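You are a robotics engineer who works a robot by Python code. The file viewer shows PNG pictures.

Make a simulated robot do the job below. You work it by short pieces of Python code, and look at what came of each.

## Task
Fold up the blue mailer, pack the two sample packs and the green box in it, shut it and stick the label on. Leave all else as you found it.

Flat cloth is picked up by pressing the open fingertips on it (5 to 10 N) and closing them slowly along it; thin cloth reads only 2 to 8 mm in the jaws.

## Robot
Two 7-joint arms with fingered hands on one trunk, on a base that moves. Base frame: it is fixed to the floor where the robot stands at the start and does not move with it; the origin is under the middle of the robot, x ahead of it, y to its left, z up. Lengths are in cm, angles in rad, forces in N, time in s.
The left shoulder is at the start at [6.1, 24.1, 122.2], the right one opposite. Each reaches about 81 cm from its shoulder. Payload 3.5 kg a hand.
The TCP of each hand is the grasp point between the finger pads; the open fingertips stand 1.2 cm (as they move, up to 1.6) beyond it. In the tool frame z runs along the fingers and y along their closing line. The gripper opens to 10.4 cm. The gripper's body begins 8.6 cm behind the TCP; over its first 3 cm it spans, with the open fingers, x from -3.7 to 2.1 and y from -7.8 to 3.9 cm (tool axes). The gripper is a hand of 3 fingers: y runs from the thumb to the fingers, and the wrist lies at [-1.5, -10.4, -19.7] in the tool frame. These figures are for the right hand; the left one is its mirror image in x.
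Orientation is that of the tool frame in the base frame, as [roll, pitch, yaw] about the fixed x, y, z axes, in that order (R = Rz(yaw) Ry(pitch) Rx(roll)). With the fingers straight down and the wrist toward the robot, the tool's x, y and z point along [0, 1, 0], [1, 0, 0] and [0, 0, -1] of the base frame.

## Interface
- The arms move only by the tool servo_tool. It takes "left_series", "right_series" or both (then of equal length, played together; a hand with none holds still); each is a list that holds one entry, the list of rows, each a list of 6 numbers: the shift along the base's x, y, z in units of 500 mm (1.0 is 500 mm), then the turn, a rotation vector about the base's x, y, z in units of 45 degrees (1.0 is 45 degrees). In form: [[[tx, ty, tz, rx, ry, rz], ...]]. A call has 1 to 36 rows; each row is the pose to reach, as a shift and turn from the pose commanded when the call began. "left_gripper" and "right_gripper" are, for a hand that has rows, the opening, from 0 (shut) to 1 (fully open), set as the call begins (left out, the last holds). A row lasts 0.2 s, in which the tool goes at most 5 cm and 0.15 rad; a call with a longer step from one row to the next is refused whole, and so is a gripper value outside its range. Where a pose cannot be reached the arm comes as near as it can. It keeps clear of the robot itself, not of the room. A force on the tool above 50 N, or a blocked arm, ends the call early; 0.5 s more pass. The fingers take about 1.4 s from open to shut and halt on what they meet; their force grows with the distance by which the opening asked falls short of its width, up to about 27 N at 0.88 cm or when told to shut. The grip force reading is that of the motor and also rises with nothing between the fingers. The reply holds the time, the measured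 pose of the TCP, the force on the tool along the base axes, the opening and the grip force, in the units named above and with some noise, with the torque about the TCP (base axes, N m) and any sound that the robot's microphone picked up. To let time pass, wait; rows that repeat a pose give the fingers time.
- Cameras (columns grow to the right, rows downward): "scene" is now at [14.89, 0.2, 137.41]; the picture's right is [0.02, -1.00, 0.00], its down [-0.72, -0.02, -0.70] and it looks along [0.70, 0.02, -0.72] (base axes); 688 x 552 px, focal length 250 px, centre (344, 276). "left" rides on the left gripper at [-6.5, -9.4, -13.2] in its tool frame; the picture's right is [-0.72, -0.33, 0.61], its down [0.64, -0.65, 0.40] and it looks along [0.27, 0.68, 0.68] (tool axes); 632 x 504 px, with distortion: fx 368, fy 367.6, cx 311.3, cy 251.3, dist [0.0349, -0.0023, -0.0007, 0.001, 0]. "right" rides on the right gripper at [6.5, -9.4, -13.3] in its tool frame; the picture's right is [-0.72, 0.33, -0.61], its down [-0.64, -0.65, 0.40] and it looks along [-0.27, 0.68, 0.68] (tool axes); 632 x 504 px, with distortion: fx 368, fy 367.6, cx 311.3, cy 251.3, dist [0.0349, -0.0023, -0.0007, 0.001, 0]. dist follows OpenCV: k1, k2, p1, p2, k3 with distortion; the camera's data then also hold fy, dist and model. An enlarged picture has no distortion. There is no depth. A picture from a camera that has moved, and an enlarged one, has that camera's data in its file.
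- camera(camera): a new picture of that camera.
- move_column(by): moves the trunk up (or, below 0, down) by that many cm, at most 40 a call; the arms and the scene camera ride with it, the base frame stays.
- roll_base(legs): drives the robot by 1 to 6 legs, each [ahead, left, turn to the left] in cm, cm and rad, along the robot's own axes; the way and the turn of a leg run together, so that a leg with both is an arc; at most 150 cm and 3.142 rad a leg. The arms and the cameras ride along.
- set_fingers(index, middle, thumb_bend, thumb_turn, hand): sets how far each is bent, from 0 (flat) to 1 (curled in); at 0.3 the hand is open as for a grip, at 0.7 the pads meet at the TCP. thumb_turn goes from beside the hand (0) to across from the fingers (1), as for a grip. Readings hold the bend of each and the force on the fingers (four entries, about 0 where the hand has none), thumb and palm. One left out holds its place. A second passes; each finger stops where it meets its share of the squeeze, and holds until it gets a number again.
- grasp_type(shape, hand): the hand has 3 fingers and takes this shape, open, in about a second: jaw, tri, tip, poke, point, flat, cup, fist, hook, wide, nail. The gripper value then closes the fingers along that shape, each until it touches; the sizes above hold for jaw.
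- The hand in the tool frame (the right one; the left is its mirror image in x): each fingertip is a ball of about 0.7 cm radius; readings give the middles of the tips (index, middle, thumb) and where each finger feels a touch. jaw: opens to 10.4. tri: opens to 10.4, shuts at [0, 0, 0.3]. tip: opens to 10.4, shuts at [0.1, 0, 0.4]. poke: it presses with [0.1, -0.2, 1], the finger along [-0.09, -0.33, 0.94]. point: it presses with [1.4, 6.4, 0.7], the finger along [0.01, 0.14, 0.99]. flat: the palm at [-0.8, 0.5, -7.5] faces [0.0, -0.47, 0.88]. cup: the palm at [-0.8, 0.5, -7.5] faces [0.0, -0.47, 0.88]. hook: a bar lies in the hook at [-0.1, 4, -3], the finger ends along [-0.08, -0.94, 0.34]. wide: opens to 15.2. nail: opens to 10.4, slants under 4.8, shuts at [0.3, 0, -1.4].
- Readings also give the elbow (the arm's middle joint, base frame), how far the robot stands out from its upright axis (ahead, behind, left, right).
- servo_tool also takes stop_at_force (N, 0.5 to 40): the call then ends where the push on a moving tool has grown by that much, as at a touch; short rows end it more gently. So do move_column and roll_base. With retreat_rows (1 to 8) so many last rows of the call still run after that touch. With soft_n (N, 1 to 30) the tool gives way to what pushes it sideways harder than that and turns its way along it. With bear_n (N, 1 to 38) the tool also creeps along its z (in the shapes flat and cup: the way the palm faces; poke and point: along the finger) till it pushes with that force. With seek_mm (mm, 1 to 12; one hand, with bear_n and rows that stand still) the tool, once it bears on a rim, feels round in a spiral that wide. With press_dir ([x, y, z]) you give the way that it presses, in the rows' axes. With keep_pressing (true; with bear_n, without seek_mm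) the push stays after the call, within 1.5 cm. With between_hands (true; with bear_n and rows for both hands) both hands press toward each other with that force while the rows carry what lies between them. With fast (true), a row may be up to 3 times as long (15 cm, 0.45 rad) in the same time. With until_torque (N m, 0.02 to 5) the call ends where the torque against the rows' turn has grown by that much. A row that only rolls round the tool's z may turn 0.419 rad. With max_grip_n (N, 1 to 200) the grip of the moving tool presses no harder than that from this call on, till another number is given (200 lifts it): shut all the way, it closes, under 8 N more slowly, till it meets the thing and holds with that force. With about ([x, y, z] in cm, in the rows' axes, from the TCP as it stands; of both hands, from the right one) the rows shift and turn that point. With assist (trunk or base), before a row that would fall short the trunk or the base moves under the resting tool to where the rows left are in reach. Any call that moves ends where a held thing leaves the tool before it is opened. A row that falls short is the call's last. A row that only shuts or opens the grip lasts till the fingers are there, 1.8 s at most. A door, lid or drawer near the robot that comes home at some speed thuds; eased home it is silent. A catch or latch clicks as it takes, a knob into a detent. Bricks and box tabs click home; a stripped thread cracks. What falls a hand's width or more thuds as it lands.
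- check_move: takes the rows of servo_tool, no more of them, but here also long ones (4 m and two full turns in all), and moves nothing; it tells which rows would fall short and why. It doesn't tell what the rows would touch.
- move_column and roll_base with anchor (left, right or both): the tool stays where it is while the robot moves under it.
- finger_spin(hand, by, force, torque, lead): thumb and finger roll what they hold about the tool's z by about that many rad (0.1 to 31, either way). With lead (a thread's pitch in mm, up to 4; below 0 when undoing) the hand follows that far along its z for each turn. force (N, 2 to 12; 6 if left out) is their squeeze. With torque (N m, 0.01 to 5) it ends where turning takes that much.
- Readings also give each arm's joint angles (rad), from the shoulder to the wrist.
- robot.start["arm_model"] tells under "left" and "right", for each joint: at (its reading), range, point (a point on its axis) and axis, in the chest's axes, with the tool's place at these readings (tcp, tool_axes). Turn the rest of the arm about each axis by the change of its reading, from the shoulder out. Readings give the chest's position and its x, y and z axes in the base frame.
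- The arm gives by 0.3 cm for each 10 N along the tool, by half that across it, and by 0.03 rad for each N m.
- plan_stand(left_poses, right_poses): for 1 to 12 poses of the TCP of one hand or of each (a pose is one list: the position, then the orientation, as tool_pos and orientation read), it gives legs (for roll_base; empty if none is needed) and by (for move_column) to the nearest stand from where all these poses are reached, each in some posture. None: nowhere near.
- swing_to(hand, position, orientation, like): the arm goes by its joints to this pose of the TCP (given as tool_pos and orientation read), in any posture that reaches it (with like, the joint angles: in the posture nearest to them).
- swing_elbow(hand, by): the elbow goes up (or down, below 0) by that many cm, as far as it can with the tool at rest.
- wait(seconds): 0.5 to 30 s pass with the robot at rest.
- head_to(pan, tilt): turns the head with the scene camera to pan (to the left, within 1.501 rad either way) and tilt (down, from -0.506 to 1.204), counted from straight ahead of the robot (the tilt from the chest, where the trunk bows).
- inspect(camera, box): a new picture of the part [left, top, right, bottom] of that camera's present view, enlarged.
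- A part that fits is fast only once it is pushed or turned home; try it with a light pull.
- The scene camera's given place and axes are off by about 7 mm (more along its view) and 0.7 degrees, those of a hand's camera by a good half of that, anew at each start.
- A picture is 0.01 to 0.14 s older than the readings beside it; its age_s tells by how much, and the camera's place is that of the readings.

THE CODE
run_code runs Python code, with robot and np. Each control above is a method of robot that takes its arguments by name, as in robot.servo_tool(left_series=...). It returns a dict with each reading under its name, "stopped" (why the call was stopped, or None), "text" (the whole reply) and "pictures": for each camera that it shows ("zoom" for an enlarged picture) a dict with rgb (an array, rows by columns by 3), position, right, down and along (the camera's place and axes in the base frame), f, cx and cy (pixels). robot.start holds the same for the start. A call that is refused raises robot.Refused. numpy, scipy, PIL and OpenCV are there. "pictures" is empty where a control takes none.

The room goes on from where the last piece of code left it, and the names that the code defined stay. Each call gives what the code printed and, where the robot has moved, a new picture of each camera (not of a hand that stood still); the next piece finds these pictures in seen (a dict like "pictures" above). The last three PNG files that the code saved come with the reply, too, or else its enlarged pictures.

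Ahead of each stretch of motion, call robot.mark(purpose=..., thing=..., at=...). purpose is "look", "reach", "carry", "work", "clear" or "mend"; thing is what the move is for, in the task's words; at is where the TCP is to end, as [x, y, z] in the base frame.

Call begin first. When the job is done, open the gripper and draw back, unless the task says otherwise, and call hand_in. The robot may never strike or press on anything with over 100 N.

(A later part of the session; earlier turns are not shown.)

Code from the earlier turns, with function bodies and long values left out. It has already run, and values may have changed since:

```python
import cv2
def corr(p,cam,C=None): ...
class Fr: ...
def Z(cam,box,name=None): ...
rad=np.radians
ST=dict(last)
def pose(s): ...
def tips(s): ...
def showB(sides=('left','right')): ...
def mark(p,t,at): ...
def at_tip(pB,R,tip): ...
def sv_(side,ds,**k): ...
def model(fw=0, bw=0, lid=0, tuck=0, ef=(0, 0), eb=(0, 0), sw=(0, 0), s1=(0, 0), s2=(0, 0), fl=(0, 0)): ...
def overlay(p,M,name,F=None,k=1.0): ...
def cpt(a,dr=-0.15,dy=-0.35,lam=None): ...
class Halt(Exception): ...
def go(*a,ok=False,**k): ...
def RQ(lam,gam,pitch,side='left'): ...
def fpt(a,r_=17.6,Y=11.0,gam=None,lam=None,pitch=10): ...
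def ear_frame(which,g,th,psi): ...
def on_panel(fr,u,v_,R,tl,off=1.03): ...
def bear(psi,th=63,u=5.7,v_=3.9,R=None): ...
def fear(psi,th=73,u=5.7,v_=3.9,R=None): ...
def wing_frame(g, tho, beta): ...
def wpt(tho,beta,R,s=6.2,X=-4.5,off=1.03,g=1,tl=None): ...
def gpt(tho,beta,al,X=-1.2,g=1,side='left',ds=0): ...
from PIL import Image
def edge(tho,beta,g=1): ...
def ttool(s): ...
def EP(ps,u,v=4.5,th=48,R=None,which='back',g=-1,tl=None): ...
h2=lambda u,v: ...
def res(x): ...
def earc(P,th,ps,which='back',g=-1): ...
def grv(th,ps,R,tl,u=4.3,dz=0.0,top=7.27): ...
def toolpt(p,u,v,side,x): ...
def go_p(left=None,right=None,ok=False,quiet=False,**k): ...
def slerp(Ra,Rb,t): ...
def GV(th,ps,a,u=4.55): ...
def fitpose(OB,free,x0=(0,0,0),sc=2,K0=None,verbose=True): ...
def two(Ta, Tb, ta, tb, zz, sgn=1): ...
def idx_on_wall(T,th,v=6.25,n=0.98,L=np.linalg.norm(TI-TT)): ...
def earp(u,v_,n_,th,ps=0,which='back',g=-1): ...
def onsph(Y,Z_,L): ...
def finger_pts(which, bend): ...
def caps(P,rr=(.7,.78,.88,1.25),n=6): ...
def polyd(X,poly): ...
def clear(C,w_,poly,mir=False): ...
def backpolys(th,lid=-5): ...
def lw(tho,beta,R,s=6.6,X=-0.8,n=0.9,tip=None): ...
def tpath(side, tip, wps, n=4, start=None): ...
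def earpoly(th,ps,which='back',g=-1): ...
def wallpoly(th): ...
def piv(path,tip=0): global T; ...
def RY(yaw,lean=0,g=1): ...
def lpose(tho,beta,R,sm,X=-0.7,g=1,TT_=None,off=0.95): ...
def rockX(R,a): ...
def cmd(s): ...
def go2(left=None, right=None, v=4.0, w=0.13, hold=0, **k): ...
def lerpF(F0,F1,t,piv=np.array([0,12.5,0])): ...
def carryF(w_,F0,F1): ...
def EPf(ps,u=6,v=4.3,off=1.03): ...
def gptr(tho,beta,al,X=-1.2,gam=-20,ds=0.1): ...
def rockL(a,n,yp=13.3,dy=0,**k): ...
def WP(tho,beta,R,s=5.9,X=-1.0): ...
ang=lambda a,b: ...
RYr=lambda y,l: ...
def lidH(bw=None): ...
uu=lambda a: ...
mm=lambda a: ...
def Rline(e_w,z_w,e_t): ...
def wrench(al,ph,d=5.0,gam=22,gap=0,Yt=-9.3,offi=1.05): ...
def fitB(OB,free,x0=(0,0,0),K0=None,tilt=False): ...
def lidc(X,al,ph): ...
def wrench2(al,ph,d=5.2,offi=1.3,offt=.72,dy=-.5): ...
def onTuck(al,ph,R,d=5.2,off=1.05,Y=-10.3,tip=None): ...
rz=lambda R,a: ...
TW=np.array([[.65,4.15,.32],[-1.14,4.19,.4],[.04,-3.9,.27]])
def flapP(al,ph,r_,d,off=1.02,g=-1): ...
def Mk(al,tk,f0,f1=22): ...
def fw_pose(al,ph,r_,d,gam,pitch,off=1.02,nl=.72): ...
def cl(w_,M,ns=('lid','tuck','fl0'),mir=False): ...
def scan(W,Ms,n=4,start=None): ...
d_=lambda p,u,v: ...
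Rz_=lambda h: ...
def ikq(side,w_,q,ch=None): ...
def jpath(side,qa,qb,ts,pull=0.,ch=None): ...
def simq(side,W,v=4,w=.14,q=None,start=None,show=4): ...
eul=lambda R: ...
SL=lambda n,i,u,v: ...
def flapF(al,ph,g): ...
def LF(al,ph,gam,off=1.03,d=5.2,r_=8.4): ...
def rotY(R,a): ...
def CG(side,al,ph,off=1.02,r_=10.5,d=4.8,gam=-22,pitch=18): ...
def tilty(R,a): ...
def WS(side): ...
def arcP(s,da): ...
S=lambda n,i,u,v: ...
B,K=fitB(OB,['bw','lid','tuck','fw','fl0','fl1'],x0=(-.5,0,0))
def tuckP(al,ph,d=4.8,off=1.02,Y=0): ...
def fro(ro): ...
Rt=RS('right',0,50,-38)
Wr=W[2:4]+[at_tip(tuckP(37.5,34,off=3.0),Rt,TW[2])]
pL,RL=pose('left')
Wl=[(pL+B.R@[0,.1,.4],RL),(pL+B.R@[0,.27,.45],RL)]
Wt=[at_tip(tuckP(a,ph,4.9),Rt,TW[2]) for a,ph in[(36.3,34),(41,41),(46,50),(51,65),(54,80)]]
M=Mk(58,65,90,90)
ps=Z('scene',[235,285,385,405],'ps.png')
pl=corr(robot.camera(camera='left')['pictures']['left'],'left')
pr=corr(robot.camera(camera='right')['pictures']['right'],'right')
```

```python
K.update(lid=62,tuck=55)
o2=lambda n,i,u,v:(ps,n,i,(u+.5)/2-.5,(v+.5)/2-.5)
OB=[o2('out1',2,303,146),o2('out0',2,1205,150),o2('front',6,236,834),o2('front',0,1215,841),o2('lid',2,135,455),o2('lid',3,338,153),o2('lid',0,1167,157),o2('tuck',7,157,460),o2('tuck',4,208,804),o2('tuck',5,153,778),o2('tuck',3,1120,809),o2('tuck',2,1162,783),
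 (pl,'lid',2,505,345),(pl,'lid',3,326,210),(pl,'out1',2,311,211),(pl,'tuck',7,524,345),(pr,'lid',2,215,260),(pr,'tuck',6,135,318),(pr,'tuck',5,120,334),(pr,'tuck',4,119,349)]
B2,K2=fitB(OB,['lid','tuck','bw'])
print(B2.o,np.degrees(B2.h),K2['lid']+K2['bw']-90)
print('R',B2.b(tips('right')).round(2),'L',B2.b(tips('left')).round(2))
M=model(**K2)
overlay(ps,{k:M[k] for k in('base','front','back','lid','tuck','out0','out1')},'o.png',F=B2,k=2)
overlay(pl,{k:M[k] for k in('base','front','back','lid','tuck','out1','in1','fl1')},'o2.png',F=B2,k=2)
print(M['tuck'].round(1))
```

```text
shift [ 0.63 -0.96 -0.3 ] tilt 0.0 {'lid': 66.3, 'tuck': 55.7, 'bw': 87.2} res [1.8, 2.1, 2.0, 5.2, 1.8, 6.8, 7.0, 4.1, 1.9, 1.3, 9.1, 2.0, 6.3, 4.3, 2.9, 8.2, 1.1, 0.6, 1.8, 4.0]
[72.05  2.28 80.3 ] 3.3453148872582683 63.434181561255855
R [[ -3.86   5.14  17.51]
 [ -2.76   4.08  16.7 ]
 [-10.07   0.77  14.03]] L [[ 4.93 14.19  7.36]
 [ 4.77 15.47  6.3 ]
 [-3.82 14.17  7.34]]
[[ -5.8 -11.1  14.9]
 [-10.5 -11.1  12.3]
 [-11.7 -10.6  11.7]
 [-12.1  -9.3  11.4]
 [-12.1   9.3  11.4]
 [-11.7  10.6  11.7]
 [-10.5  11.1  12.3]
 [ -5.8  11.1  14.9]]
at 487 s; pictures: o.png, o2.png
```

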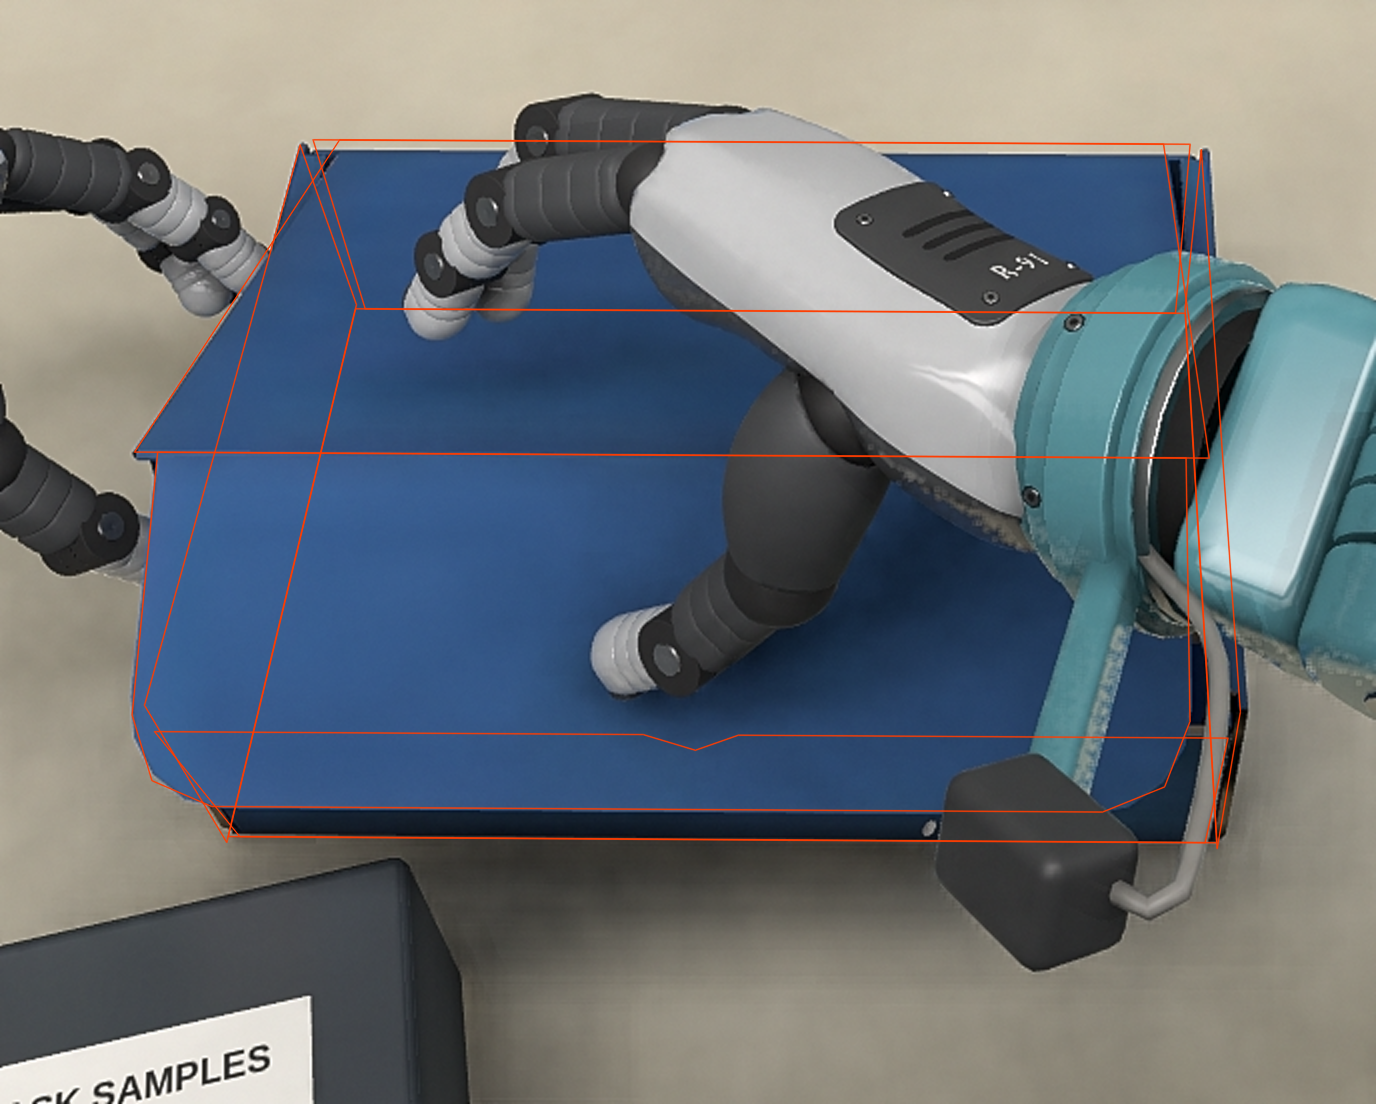

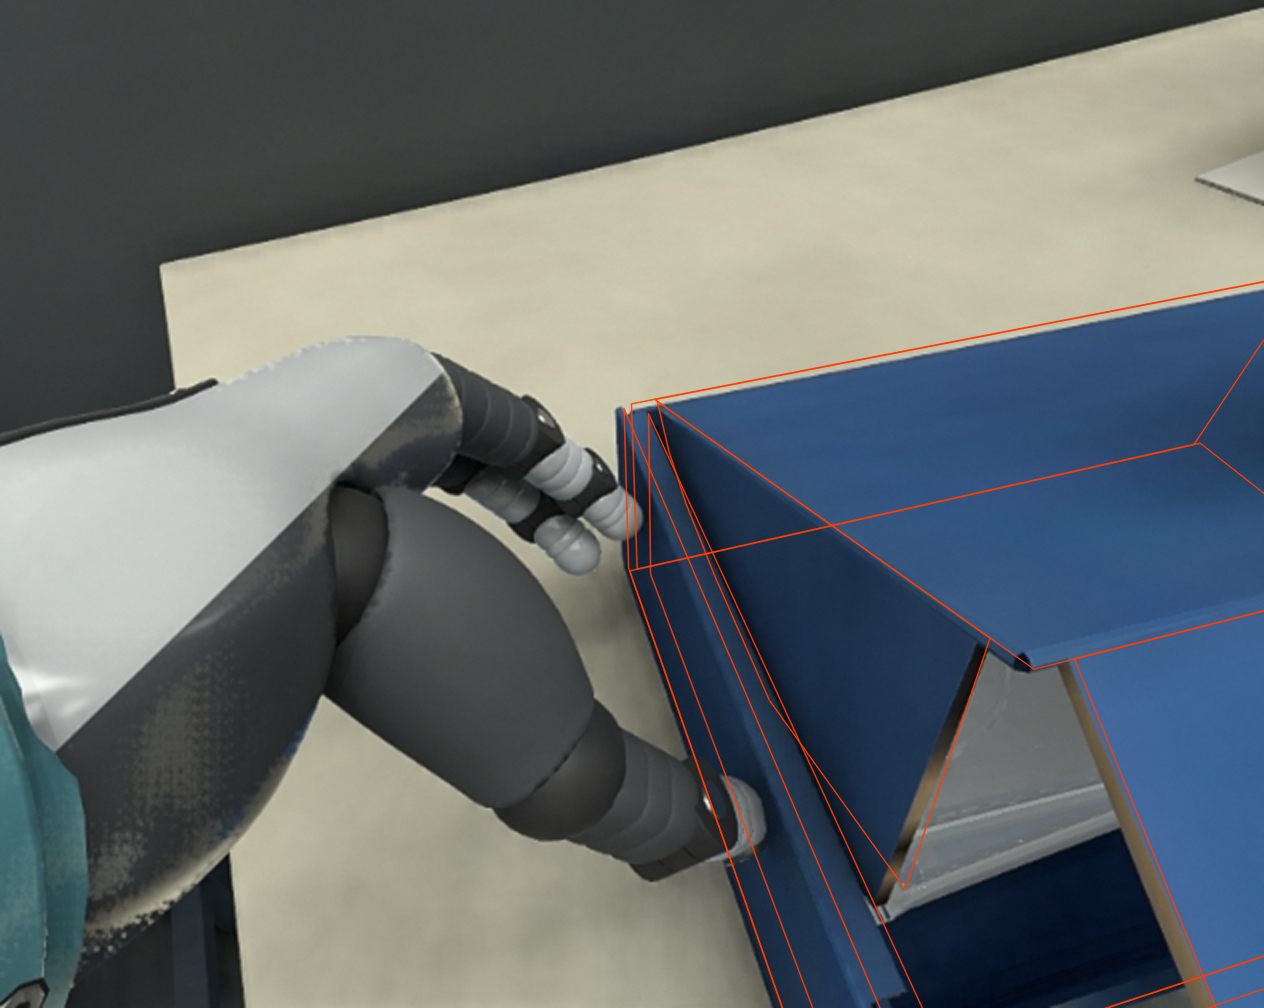

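```python
print('cmd-pose',cmd('right')[0]-pose('right')[0],'want-pose',Wt[-1][0]-pose('right')[0])
B=B2; K.update(bw=89.5,lid=63,tuck=57)
pL,RL=pose('left'); tl=B.b(tips('left'))
sh=np.array([0.6,12.62-tl[2][1],9.35-tl[2][2]]); print(sh)
Wl=[(pL+B.R@[0.2,.25,sh[2]*.7],RL),(pL+B.R@[0.4,-.2,sh[2]+.1],RL),(pL+B.R@sh,RL)]
mark('mend','hold the mailer down by its left wall',Wl[-1][0]-[0,0,.7])
r=go(left=Wl,v=1.2)
r=sv_('left',[[0,0,-.35],[0,0,-.7],[0,0,-1.0],[0,0,-1.1],[0,0,-1.1],[0,0,-1.1]],bear_n=17,press_dir=[0,0,-1],keep_pressing=True); showB(['right'])
ps=Z('scene',[235,285,385,405],'ps.png')
```

```text
cmd-pose [ 0.01  0.   -0.12] want-pose [0.19 0.01 0.3 ]
[ 0.6  -1.55  2.01]
  > left joints allow a turn about the tool's z of: [3.316, -2.443]
left B [ 1.28 13.07  8.79] tips [[5.72, 12.62, 8.65], [5.52, 13.94, 7.57], [-3.25, 12.67, 8.75]] F [-0.2, 4.3, 5.7] open 7.36 g 0.0 ff [1.2, 0.0, 0.1, 0.1, 6.0, 0.0] elb [34.47, 32.78, 97.71] q [0.145, 0.555, -0.108, 1.965, 0.871, -1.072, 0.595]
  > left joints allow a turn about the tool's z of: [3.142, -2.443]
left B [ 1.33 13.21  8.6 ] tips [[5.83, 12.9, 8.37], [5.57, 14.07, 7.36], [-3.12, 12.58, 8.67]] F [-1.2, 5.8, 17.4] open 7.43 g 0.0 ff [1.8, 0.0, 0.0, 0.0, 16.6, 0.0] elb [34.59, 33.05, 97.61] q [0.148, 0.559, -0.11, 1.951, 0.887, -1.066, 0.585]
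touch [[-0.19, 4.79, 1.11], None, [0.26, -4.98, 1.14]]
right B [-6.68  2.67 16.14] tips [[-3.83, 5.23, 17.7], [-2.73, 4.18, 16.88], [-9.97, 0.8, 14.28]] F [-0.5, -0.3, 2.1] open 6.73 g 0.2 ff [0.0, 0.0, 0.0, 0.1, 1.6, 0.1] elb [50.98, -40.06, 100.22] q [0.677, 0.422, -1.101, 2.07, 0.407, -0.74, 0.915]
at 490 s; pictures: scene, left, ps.png
```

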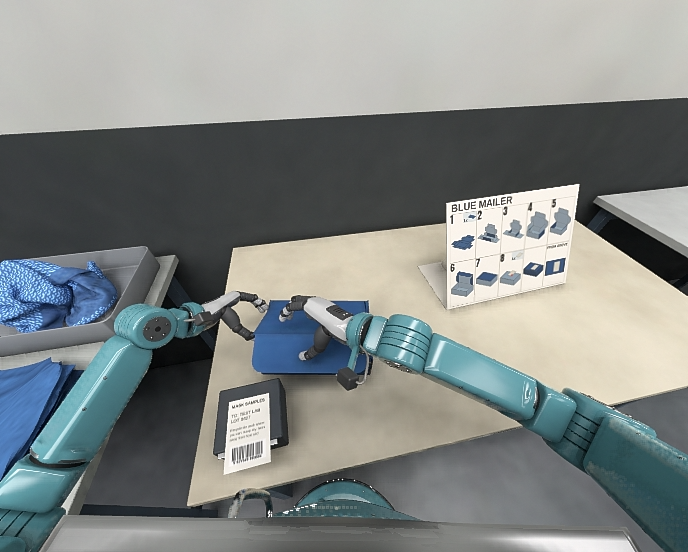

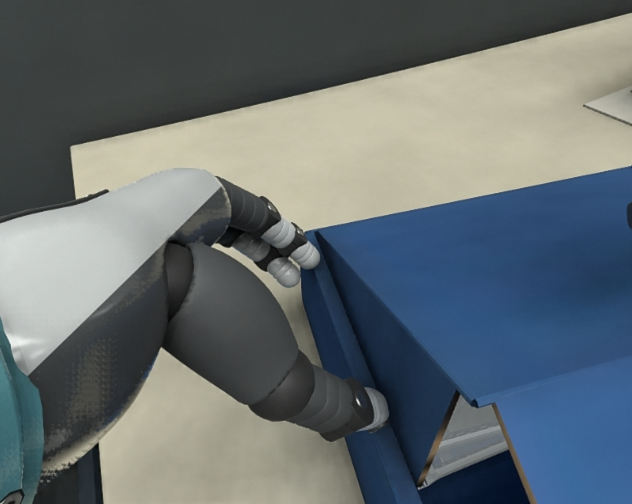

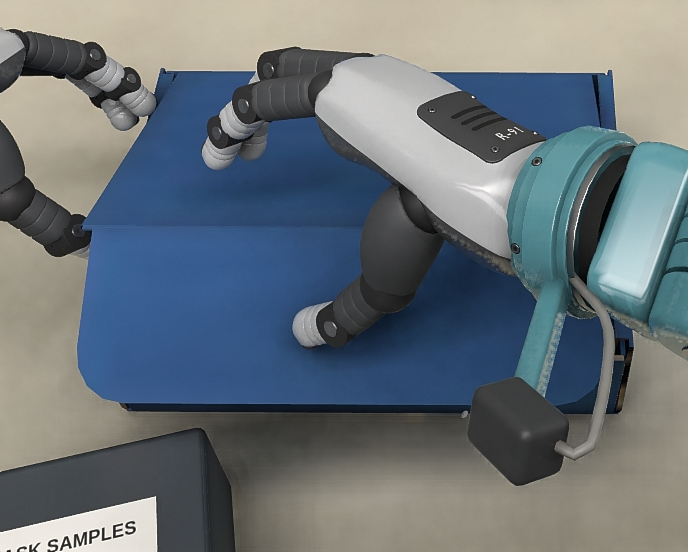

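```python
pl=corr(robot.camera(camera='left')['pictures']['left'],'left'); pl['hand']=1
o1=lambda n,i,u,v:(ps,n,i,u,v)
OB=[o1('out1',2,162,69),o1('out0',2,610,71),o1('front',6,127,411),o1('front',0,616,413),o1('lid',2,82,229),o1('tuck',7,92,231),o1('tuck',4,112,402),o1('tuck',5,86,388),o1('tuck',2,590,393),
 (pl,'lid',2,476,405),(pl,'out1',2,300,233),(pl,'tuck',7,495,404)]
B2,K2=fitB(OB,['lid','tuck'])
print(B2.o,np.degrees(B2.h),K2['lid']+K2['bw']-90)
print('R',B2.b(tips('right')).round(2),'L',B2.b(tips('left')).round(2))
pL,RL=pose('left'); print((B2.R.T@RL).round(2))
for t in ST['left_touch']:
    if t: print(B2.b(pL+RL@np.array(t)).round(2))
pl2=Z('left',[260,190,460,460],'pl2.png')
p1=Z('scene',[238,290,288,350],'p1.png')
```

```text
shift [ 0.34 -0.49 -0.14] tilt -0.0 {'lid': 64.3, 'tuck': 52.6} res [2.7, 1.5, 4.2, 5.0, 4.2, 5.5, 3.5, 2.1, 4.1, 1.2, 1.4, 1.1]
[72.41  1.81 80.3 ] 3.207003139571931 63.8101329435635
R [[ -4.18   5.72  17.7 ]
 [ -3.08   4.66  16.88]
 [-10.31   1.27  14.28]] L [[ 5.46 13.4   8.37]
 [ 5.19 14.58  7.36]
 [-3.49 13.06  8.67]]
[[-0.08  1.    0.  ]
 [ 0.78  0.07 -0.62]
 [-0.62 -0.05 -0.78]]
[ 5.75 13.18  7.62]
[-4.02 12.87  7.79]
at 490 s; pictures: pl2.png, p1.png
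```

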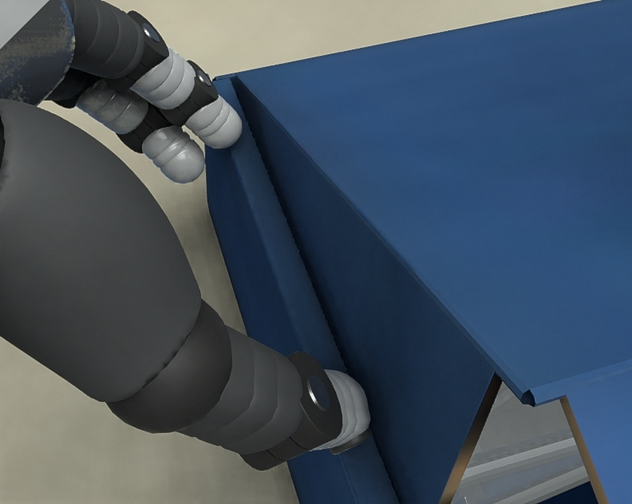

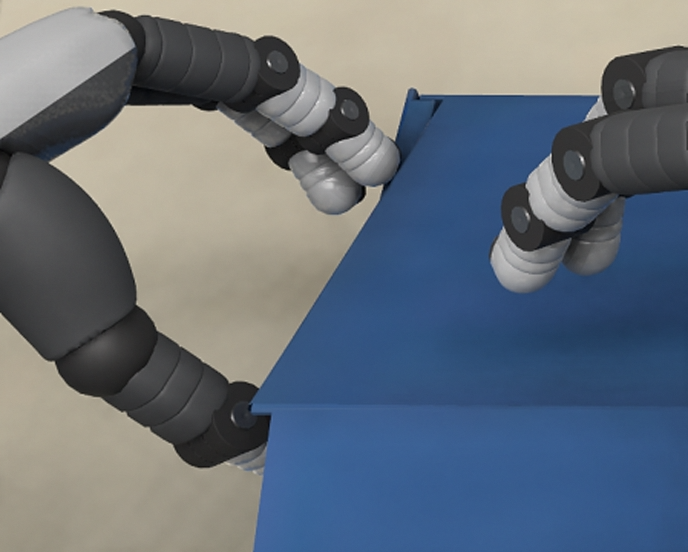

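```python
B=B2; K.update(lid=64,tuck=53.5)
mark('mend','hold the mailer down by its left wall',pose('left')[0]+B.R@[0,-.5,0])
r=sv_('left',[[0,0,.6],[0,0,1.2],[0,0,1.5]])
pL,RL=pose('left'); tl=B.b(tips('left')); print(tl.round(2))
if tl[2][2]>8.95:
    sh=np.array([0.2,12.55-tl[2][1],9.15-tl[2][2]]); print(sh)
    r=sv_('left',[sh*[.5,.6,0],sh*[1,1,.4],sh,sh+[0,0,-.35],sh+[0,0,-.7],sh+[0,0,-.9],sh+[0,0,-.9],sh+[0,0,-.9]]) 
    r=sv_('left',[[0,0,-.1],[0,0,-.2],[0,0,-.2],[0,0,-.2]],bear_n=17,press_dir=[0,0,-1],keep_pressing=True); showB(['right'])
pl2=Z('left',[260,190,460,460],'pl2.png')
ps=Z('scene',[235,285,385,405],'ps.png')
```

```text
> left joints allow a turn about the tool's z of: [3.316, -2.443]
left B [ 0.89 13.3   9.25] tips [[5.32, 12.74, 9.04], [5.14, 14.2, 8.05], [-3.26, 13.01, 8.95]] F [-0.2, -0.3, -0.3] open 7.34 g 0.0 ff [0.0, 0.1, 0.0, 0.0, 0.0, 0.0] elb [34.48, 32.78, 97.9] q [0.145, 0.555, -0.108, 1.984, 0.86, -1.08, 0.614]
touch None
[[ 5.32 12.74  9.04]
 [ 5.14 14.2   8.05]
 [-3.26 13.01  8.95]]
[ 0.2  -0.46  0.2 ]
  > left joints allow a turn about the tool's z of: [3.316, -2.443]
left B [ 1.16 13.09  8.64] tips [[5.57, 12.64, 8.5], [5.41, 13.98, 7.44], [-3.28, 12.43, 8.65]] F [0.0, 2.2, 6.3] open 7.34 g 0.1 ff [2.3, 0.1, 0.1, 0.1, 5.5, 0.0] elb [34.58, 32.54, 97.75] q [0.152, 0.546, -0.12, 1.963, 0.857, -1.068, 0.602]
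touch [[-0.22, 4.75, 1.09], None, [0.08, -4.99, 1.09]]
  > left joints allow a turn about the tool's z of: [3.142, -2.443]
left B [ 1.2  13.07  8.62] tips [[5.57, 12.68, 8.56], [5.45, 13.94, 7.44], [-3.24, 12.41, 8.61]] F [-1.6, 2.2, 17.5] open 7.3 g 0.1 ff [6.4, 0.0, 0.0, 0.0, 12.2, 0.1] elb [34.58, 32.54, 97.75] q [0.15, 0.546, -0.119, 1.957, 0.866, -1.056, 0.597]
touch [[-0.17, 4.73, 1.02], None, [0.24, -5.02, 1.09]]
right B [-7.01  3.08 15.95] tips [[-4.16, 5.65, 17.52], [-3.06, 4.6, 16.71], [-10.29, 1.18, 14.18]] F [-0.9, 0.0, 1.1] open 6.45 g 0.1 ff [0.0, 0.1, 0.0, 0.0, 1.2, 0.0] elb [50.98, -40.06, 100.22] q [0.675, 0.422, -1.103, 2.068, 0.407, -0.738, 0.915]
at 494 s; pictures: scene, right, left, pl2.png, ps.png
```

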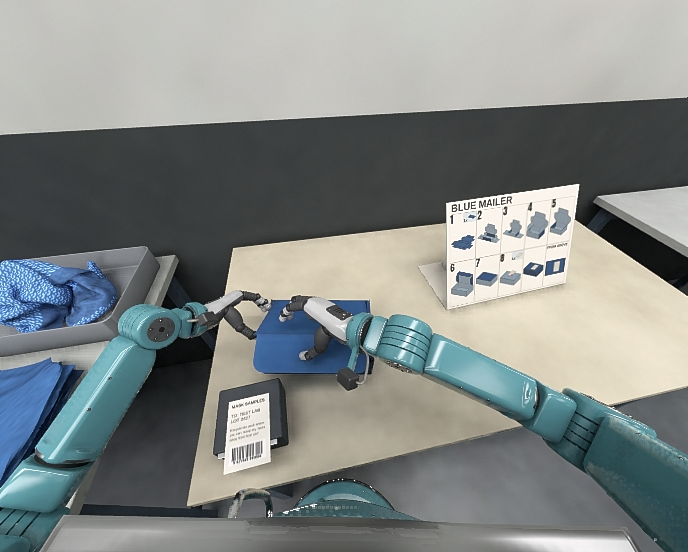

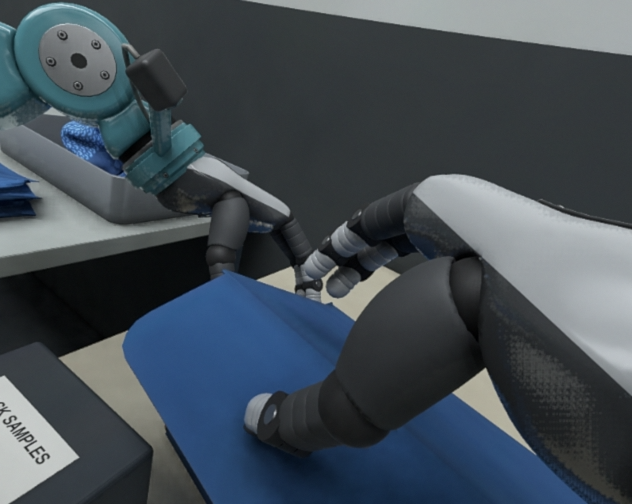

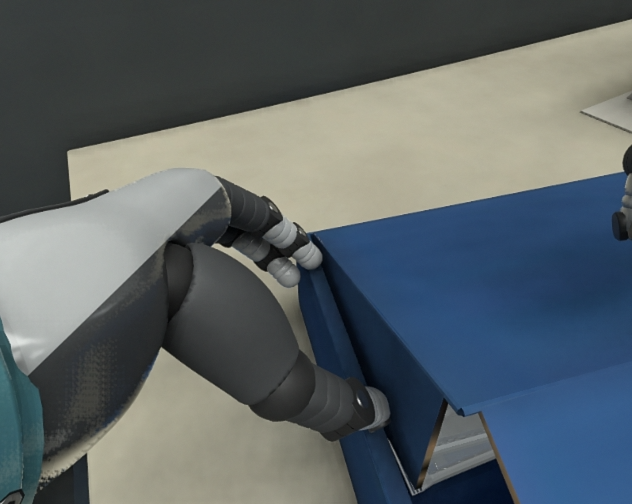

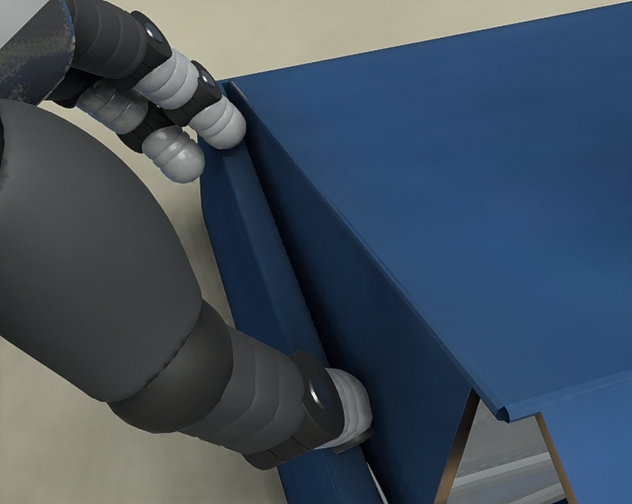

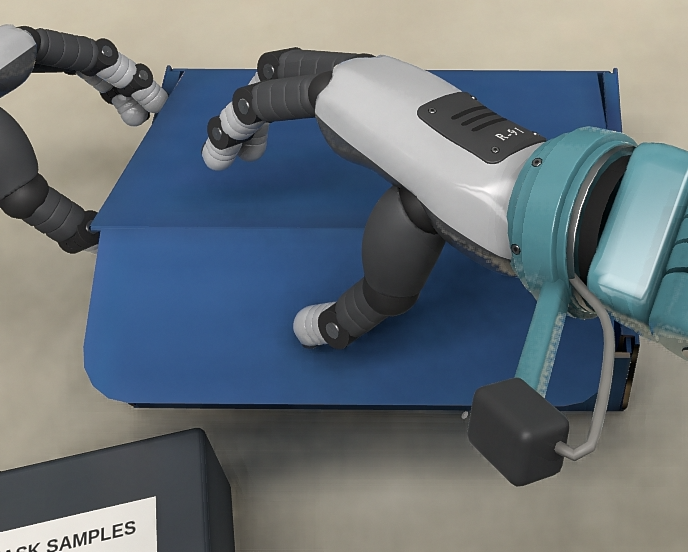

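```python
pl=corr(robot.camera(camera='left')['pictures']['left'],'left'); pl['hand']=1
pr=corr(robot.camera(camera='right')['pictures']['right'],'right'); pr['hand']=1
OB=[o1('out1',2,168,67),o1('out0',2,616,69),o1('front',6,133,408),o1('front',0,621,410),o1('lid',2,90,230),o1('tuck',7,100,232),o1('tuck',4,117,401),o1('tuck',5,92,388),o1('tuck',2,595,393),
 (pl,'lid',2,461,415),(pl,'tuck',7,480,414),(pr,'lid',2,222,272),(pr,'tuck',6,141,319),(pr,'tuck',5,126,334),(pr,'tuck',4,124,350)]
B2,K2=fitB(OB,['lid','tuck'])
print(B2.o,np.degrees(B2.h),K2['lid']+K2['bw']-90)
B=B2;K=K2
al=K['lid']+K['bw']-90; ph=K['tuck']; th=B.b(tips('right'))[2]; C=lidH()+16*uu(al)
print('al,ph',al,ph,'thumb',th,'d',(th-C)@uu(al+ph),'off',-(th-C)@mm(al+ph),'touch',ST['right_touch'],ttool('right'))
print('L',B.b(tips('left')).round(2))
d0=(th-C)@uu(al+ph); th0=al+ph
for a,p_ in[(al,ph),(62,60),(60,72),(59,85),(59,95),(59.5,104)]:
    d=d0-0.85*rad(a+p_-th0); X=tuckP(a,p_,d,1.0,th[1]); w_=at_tip(X,Rt,ttool('right')[2])
    print(a,p_,round(d,2),X.round(2),'tip',tuckP(a,p_,7.2,0).round(1),cl(w_,Mk(a,p_,90,90),('lid','tuck')))
```

```text
shift [ 0.19 -0.34 -0.13] tilt 0.0 {'lid': 65.0, 'tuck': 45.7} res [3.6, 2.0, 5.5, 4.3, 5.5, 7.1, 1.3, 3.6, 6.7, 2.0, 1.3, 0.7, 0.4, 2.5, 3.5]
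[72.62  1.47 80.3 ] 3.075496340437893 64.50527994171304
al,ph 64.50527994171304 45.68618190150599 thumb [-10.48   1.5   14.18] d 4.124128743386605 off 0.9770072161688701 touch [None, None, [-0.53, -4.51, 1.03]] [[ 0.58  4.08  0.44]
 [-1.15  4.12  0.39]
 [-0.01 -4.18  0.14]]
L [[ 5.35 13.04  8.56]
 [ 5.23 14.3   7.44]
 [-3.46 12.75  8.61]]
64.50527994171304 45.68618190150599 4.12 [-10.49   1.5   14.2 ] tip [-13.    0.   12.2] {'lid': [2.7, 2.3, 3.2, 4.8], 'tuck': [2.7, 2.8, 0.1, 2.5]}
62 60 3.95 [-9.84  1.5  14.07] tip [-12.1   0.   11.5] {'lid': [2.2, 1.9, 3.0, 4.1], 'tuck': [2.3, 2.8, 0.1, 2.6]}
60 72 3.8 [-9.18  1.5  14.  ] tip [-11.   0.  11.] {'lid': [1.9, 1.7, 2.8, 3.4], 'tuck': [2.3, 3.0, 0.0, 2.6]}
59 85 3.62 [-8.48  1.5  13.7 ] tip [-9.8  0.  10.2] {'lid': [1.8, 1.6, 2.4, 2.7], 'tuck': [2.5, 3.5, 0.0, 2.5]}
59 95 3.47 [-7.97  1.5  13.36] tip [-8.7  0.   9.6] {'lid': [1.8, 1.5, 1.9, 2.0], 'tuck': [2.9, 4.0, -0.0, 2.0]}
59.5 104 3.33 [-7.52  1.5  13.01] tip [-7.7  0.   9. ] {'lid': [1.8, 1.6, 1.4, 1.5], 'tuck': [3.4, 4.5, -0.0, 1.5]}
at 494 s; pictures: none, as the robot has not moved
```

```python
th=B.b(tips('right'))[2]
pts=np.array([[-10.15,14.17],[-9.8,14.15],[-9.45,14.1],[-9.1,14.05],[-8.75,13.92],[-8.4,13.75],[-8.4,13.75]])
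mark('work','fold the tuck flap of the mailer',pose('right')[0]+B.R@[2.1,0,-.4])
r=sv_('right',[[x-th[0],0,z-th[2]] for x,z in pts]); showB(['left'])
ps=Z('scene',[235,285,385,405],'ps.png')
```

```text
> right joints allow a turn about the tool's z of: [1.396, -4.538]
right B [-5.4   3.43 15.78] tips [[-2.54, 6.01, 17.32], [-1.44, 4.95, 16.5], [-9.02, 1.63, 13.99]] F [-5.8, -0.4, 3.1] open 7.07 g 0.0 ff [0.0, 0.1, 0.0, 0.0, 5.6, 0.0] elb [51.63, -40.06, 100.62] q [0.719, 0.417, -1.105, 1.997, 0.469, -0.695, 0.888]
touch [None, None, [-0.41, -4.85, 1.17]]
left B [ 0.82 13.33  8.73] tips [[5.26, 12.91, 8.61], [5.06, 14.23, 7.5], [-3.57, 12.81, 8.69]] F [-1.6, 0.6, 18.1] open 7.4 g 0.1 ff [5.5, 0.0, 0.0, 0.0, 13.6, 0.0] elb [34.75, 32.73, 97.69] q [0.152, 0.546, -0.119, 1.958, 0.864, -1.066, 0.606]
at 496 s; pictures: scene, right, ps.png
```

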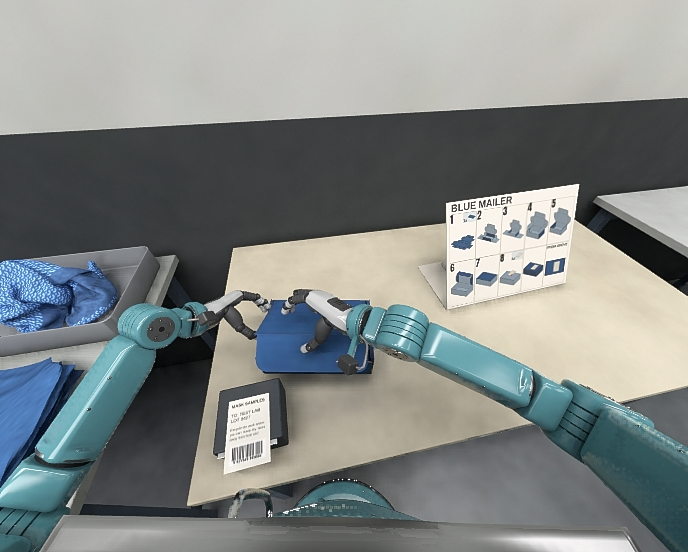

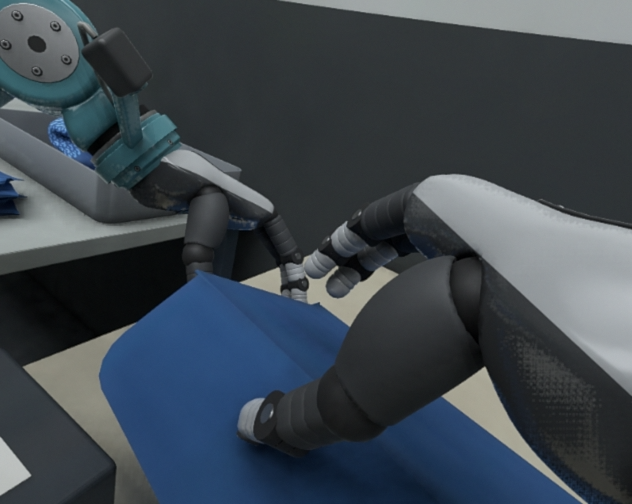

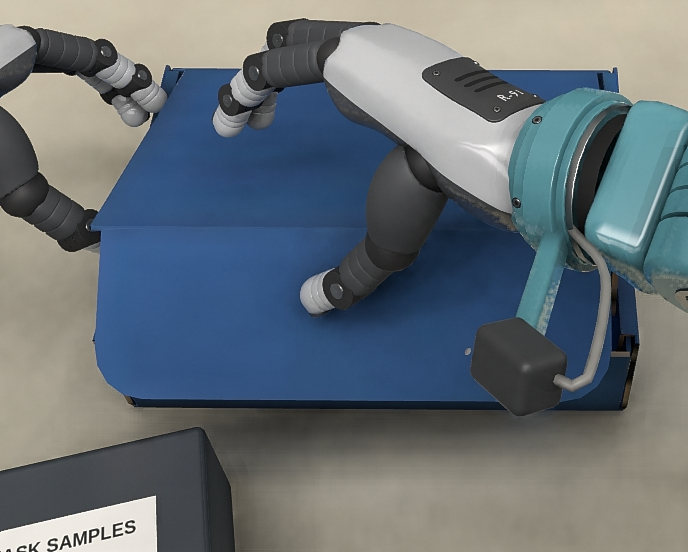

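```python
c0=np.array([-8.4,1.5,13.75])
pts=np.array([[-8.75,1.5,14.2],[-9.2,1.5,14.8],[-9.7,1.4,15.4],[-10.5,.9,15.9],[-11.3,.4,16.05],[-11.75,.1,16.0],[-11.75,.1,16.0]])
mark('mend','tuck flap of the mailer',pose('right')[0]+B.R@[-3,-1.5,2])
r=sv_('right',pts-c0); showB(['left'])
ps=Z('scene',[235,285,385,405],'ps.png')
```

```text
> right joints allow a turn about the tool's z of: [1.396, -4.363]
right B [-8.47  2.07 17.79] tips [[-5.64, 4.64, 19.37], [-4.53, 3.59, 18.55], [-11.82, 0.2, 15.87]] F [-0.8, 0.1, 0.8] open 6.86 g 0.1 ff [0.0, 0.0, 0.0, 0.0, 0.9, 0.0] elb [50.47, -41.63, 100.23] q [0.667, 0.466, -1.077, 2.166, 0.419, -0.794, 0.929]
touch [None, None, [-0.55, -4.7, 0.99]]
left B [ 0.99 13.22  8.82] tips [[5.32, 12.83, 8.69], [5.22, 14.15, 7.61], [-3.45, 12.66, 8.74]] F [-2.8, 0.9, 17.7] open 7.28 g 0.1 ff [5.4, 0.0, 0.1, 0.2, 13.2, 0.1] elb [34.75, 32.51, 97.68] q [0.15, 0.543, -0.119, 1.963, 0.853, -1.066, 0.613]
at 499 s; pictures: scene, right, ps.png
```

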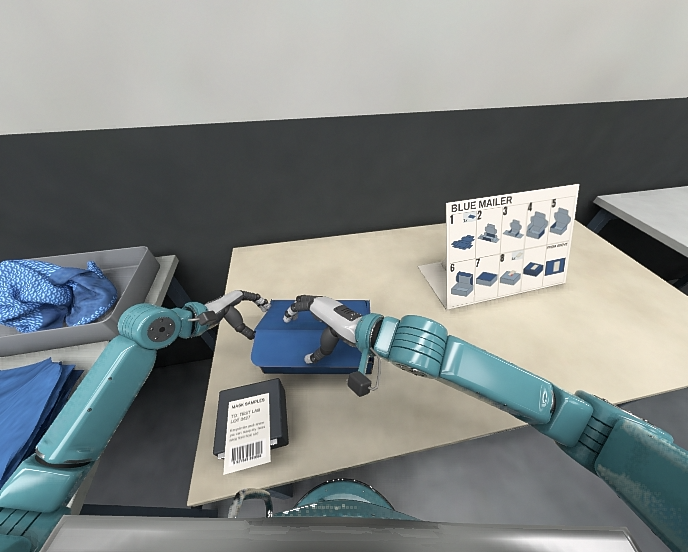

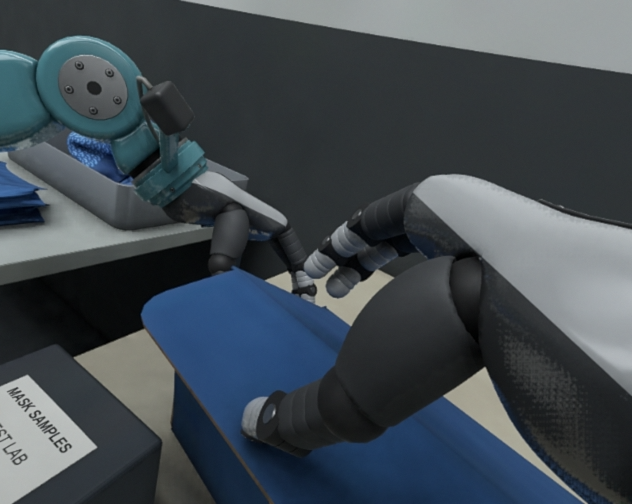

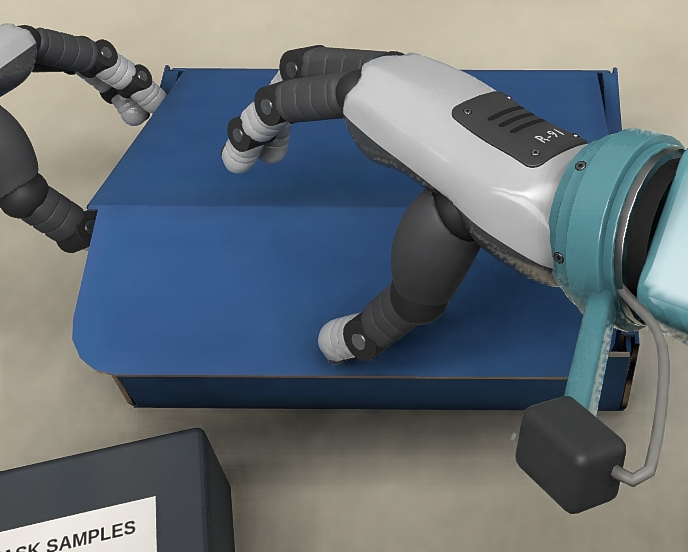

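```python
pr=corr(robot.camera(camera='right')['pictures']['right'],'right'); pr['hand']=1
OB=[o1('out1',2,166,67),o1('out0',2,616,68),o1('front',6,134,407),o1('front',0,621,410),o1('lid',2,87,209),o1('tuck',7,96,211),o1('tuck',4,103,373),o1('tuck',5,79,360),
 (pr,'lid',2,234,267),(pr,'tuck',6,158,294),(pr,'tuck',5,144,304),(pr,'tuck',4,141,317)]
B2,K2=fitB(OB,['lid','tuck']); K=K2
al=K['lid']+K['bw']-90; ph=K['tuck']; th=B.b(tips('right'))[2]; C=lidH()+16*uu(al)
d0=(th-C)@uu(al+ph); of0=-(th-C)@mm(al+ph); th0=al+ph; print(al,ph,d0,of0)
S=[]
for t in np.linspace(0,1,12)[1:]:
    p_=ph+(97-ph)*t; a=al-1.5*t; d=d0-0.9*rad(a+p_-th0)
    S.append(tuckP(a,p_,d,of0-0.35*t,th[1]*(1-t))-th)
print((np.array(S)+th).round(2))
mark('work','fold the tuck flap of the mailer',pose('right')[0]+B.R@S[-1])
r=sv_('right',S+[S[-1]]); showB(['left'])
ps=Z('scene',[235,285,385,405],'ps.png')
pl2=Z('left',[280,180,632,504],'pl2.png')
```

```text
shift [-0.06 -0.07  0.42] tilt 0.0 {'lid': 61.5, 'tuck': 32.4} res [1.8, 1.7, 5.7, 2.1, 0.8, 3.9, 0.7, 5.6, 1.3, 1.2, 2.9, 1.7]
61.03949463761438 32.42691636100363 5.9600614055364565 0.6822307618264251
[[-11.71   0.18  15.28]
 [-11.54   0.16  14.72]
 [-11.31   0.14  14.19]
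 [-11.02   0.13  13.69]
 [-10.68   0.11  13.23]
 [-10.3    0.09  12.81]
 [ -9.88   0.07  12.44]
 [ -9.42   0.05  12.12]
 [ -8.93   0.04  11.85]
 [ -8.43   0.02  11.64]
 [ -7.91   0.    11.48]]
  > right joints allow a turn about the tool's z of: [1.396, -4.363]
right B [-4.73  1.81 13.43] tips [[-1.88, 4.39, 14.99], [-0.78, 3.33, 14.16], [-7.98, -0.01, 11.45]] F [-3.8, -0.2, 2.1] open 6.58 g 0.0 ff [0.0, 0.0, 0.0, 0.1, 4.4, 0.1] elb [50.9, -41.48, 100.83] q [0.696, 0.464, -1.115, 1.95, 0.496, -0.6, 0.841]
touch [None, None, [-0.48, -3.94, 0.5]]
left B [ 0.99 13.24  8.8 ] tips [[5.32, 12.84, 8.64], [5.23, 14.18, 7.63], [-3.23, 12.78, 8.75]] F [0.0, -0.1, 17.7] open 7.07 g 0.0 ff [2.8, 0.0, 0.0, 0.1, 15.4, 0.1] elb [34.62, 32.45, 97.55] q [0.155, 0.545, -0.12, 1.96, 0.859, -1.072, 0.614]
at 502 s; pictures: scene, right, ps.png, pl2.png
```

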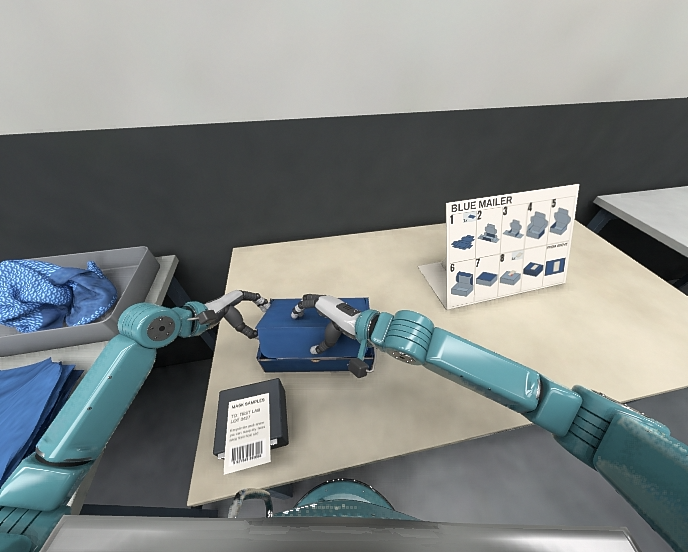

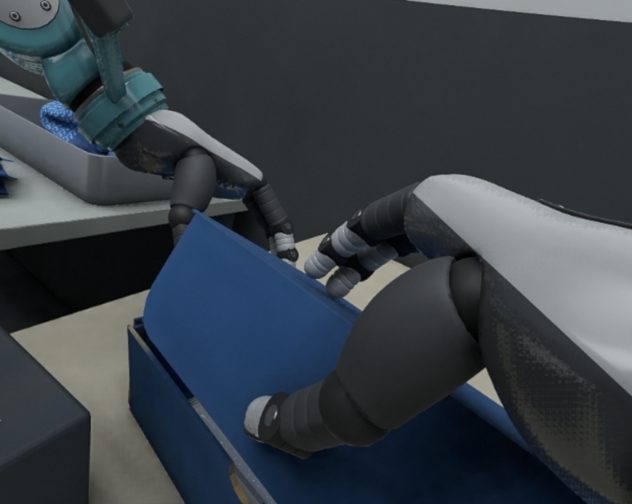

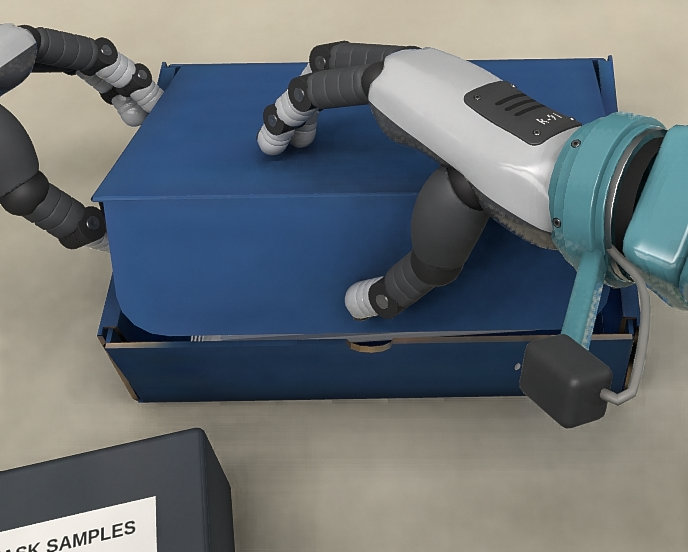

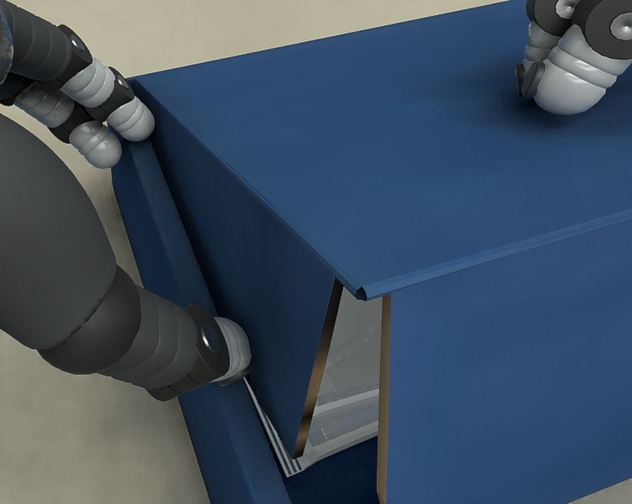

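```python
pr=corr(robot.camera(camera='right')['pictures']['right'],'right'); pr['hand']=1; pl2['hand']=1
pr2=Z('right',[100,260,340,452],'pr2.png'); pr2['hand']=1
OB=[o1('out1',2,163,63),o1('out0',2,610,56),o1('front',6,139,402),o1('front',5,107,346),o1('front',2,392,341),o1('front',4,347,342),o1('lid',2,92,199),o1('tuck',7,104,202),o1('tuck',4,160,334),o1('tuck',5,134,326),o1('tuck',6,119,306),
 (pr,'lid',2,195,211),(pl2,'lid',2,361,298),(pl2,'tuck',7,386,296)]
K['tuck']=85
B2,K2=fitB(OB,['lid','tuck','fw'])
print(B2.o,np.degrees(B2.h))
al=K2['lid']+K2['bw']-90; ph=K2['tuck']; th=B2.b(tips('right'))[2]; C=lidH()+16*uu(al)
print(al,ph,'thumb',th,(th-C)@uu(al+ph),-(th-C)@mm(al+ph),'tip',tuckP(al,ph,7.2,0)); print(B2.b(tips('right')),B2.b(tips('left')))
M=model(**K2)
overlay(ps,{k:M[k] for k in('base','front','back','lid','tuck','out0','out1')},'o.png',F=B2,k=2)
overlay(pr,{k:M[k] for k in('front','lid','tuck','out1')},'o2.png',F=B2,k=2)
```

```text
shift [0.66 0.   1.52] tilt 0.0 {'lid': 61.5, 'tuck': 92.5, 'fw': 84.9} res [4.5, 2.5, 5.2, 2.9, 0.6, 1.3, 1.0, 4.1, 2.8, 1.1, 4.0, 0.9, 8.3, 7.8]
[73.29  1.51 80.3 ] 4.595338327098514
61.032370786233315 92.53256236978426 thumb [-8.64  0.22 11.45] 4.922789469883476 0.6897648693195367 tip [-9.04  0.    9.1 ]
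[[-2.43  4.45 14.99]
 [-1.36  3.37 14.16]
 [-8.64  0.22 11.45]] [[ 5.   12.71  8.64]
 [ 4.94 14.06  7.63]
 [-3.56 12.87  8.75]]
at 502 s; pictures: pr2.png, o.png, o2.png
```

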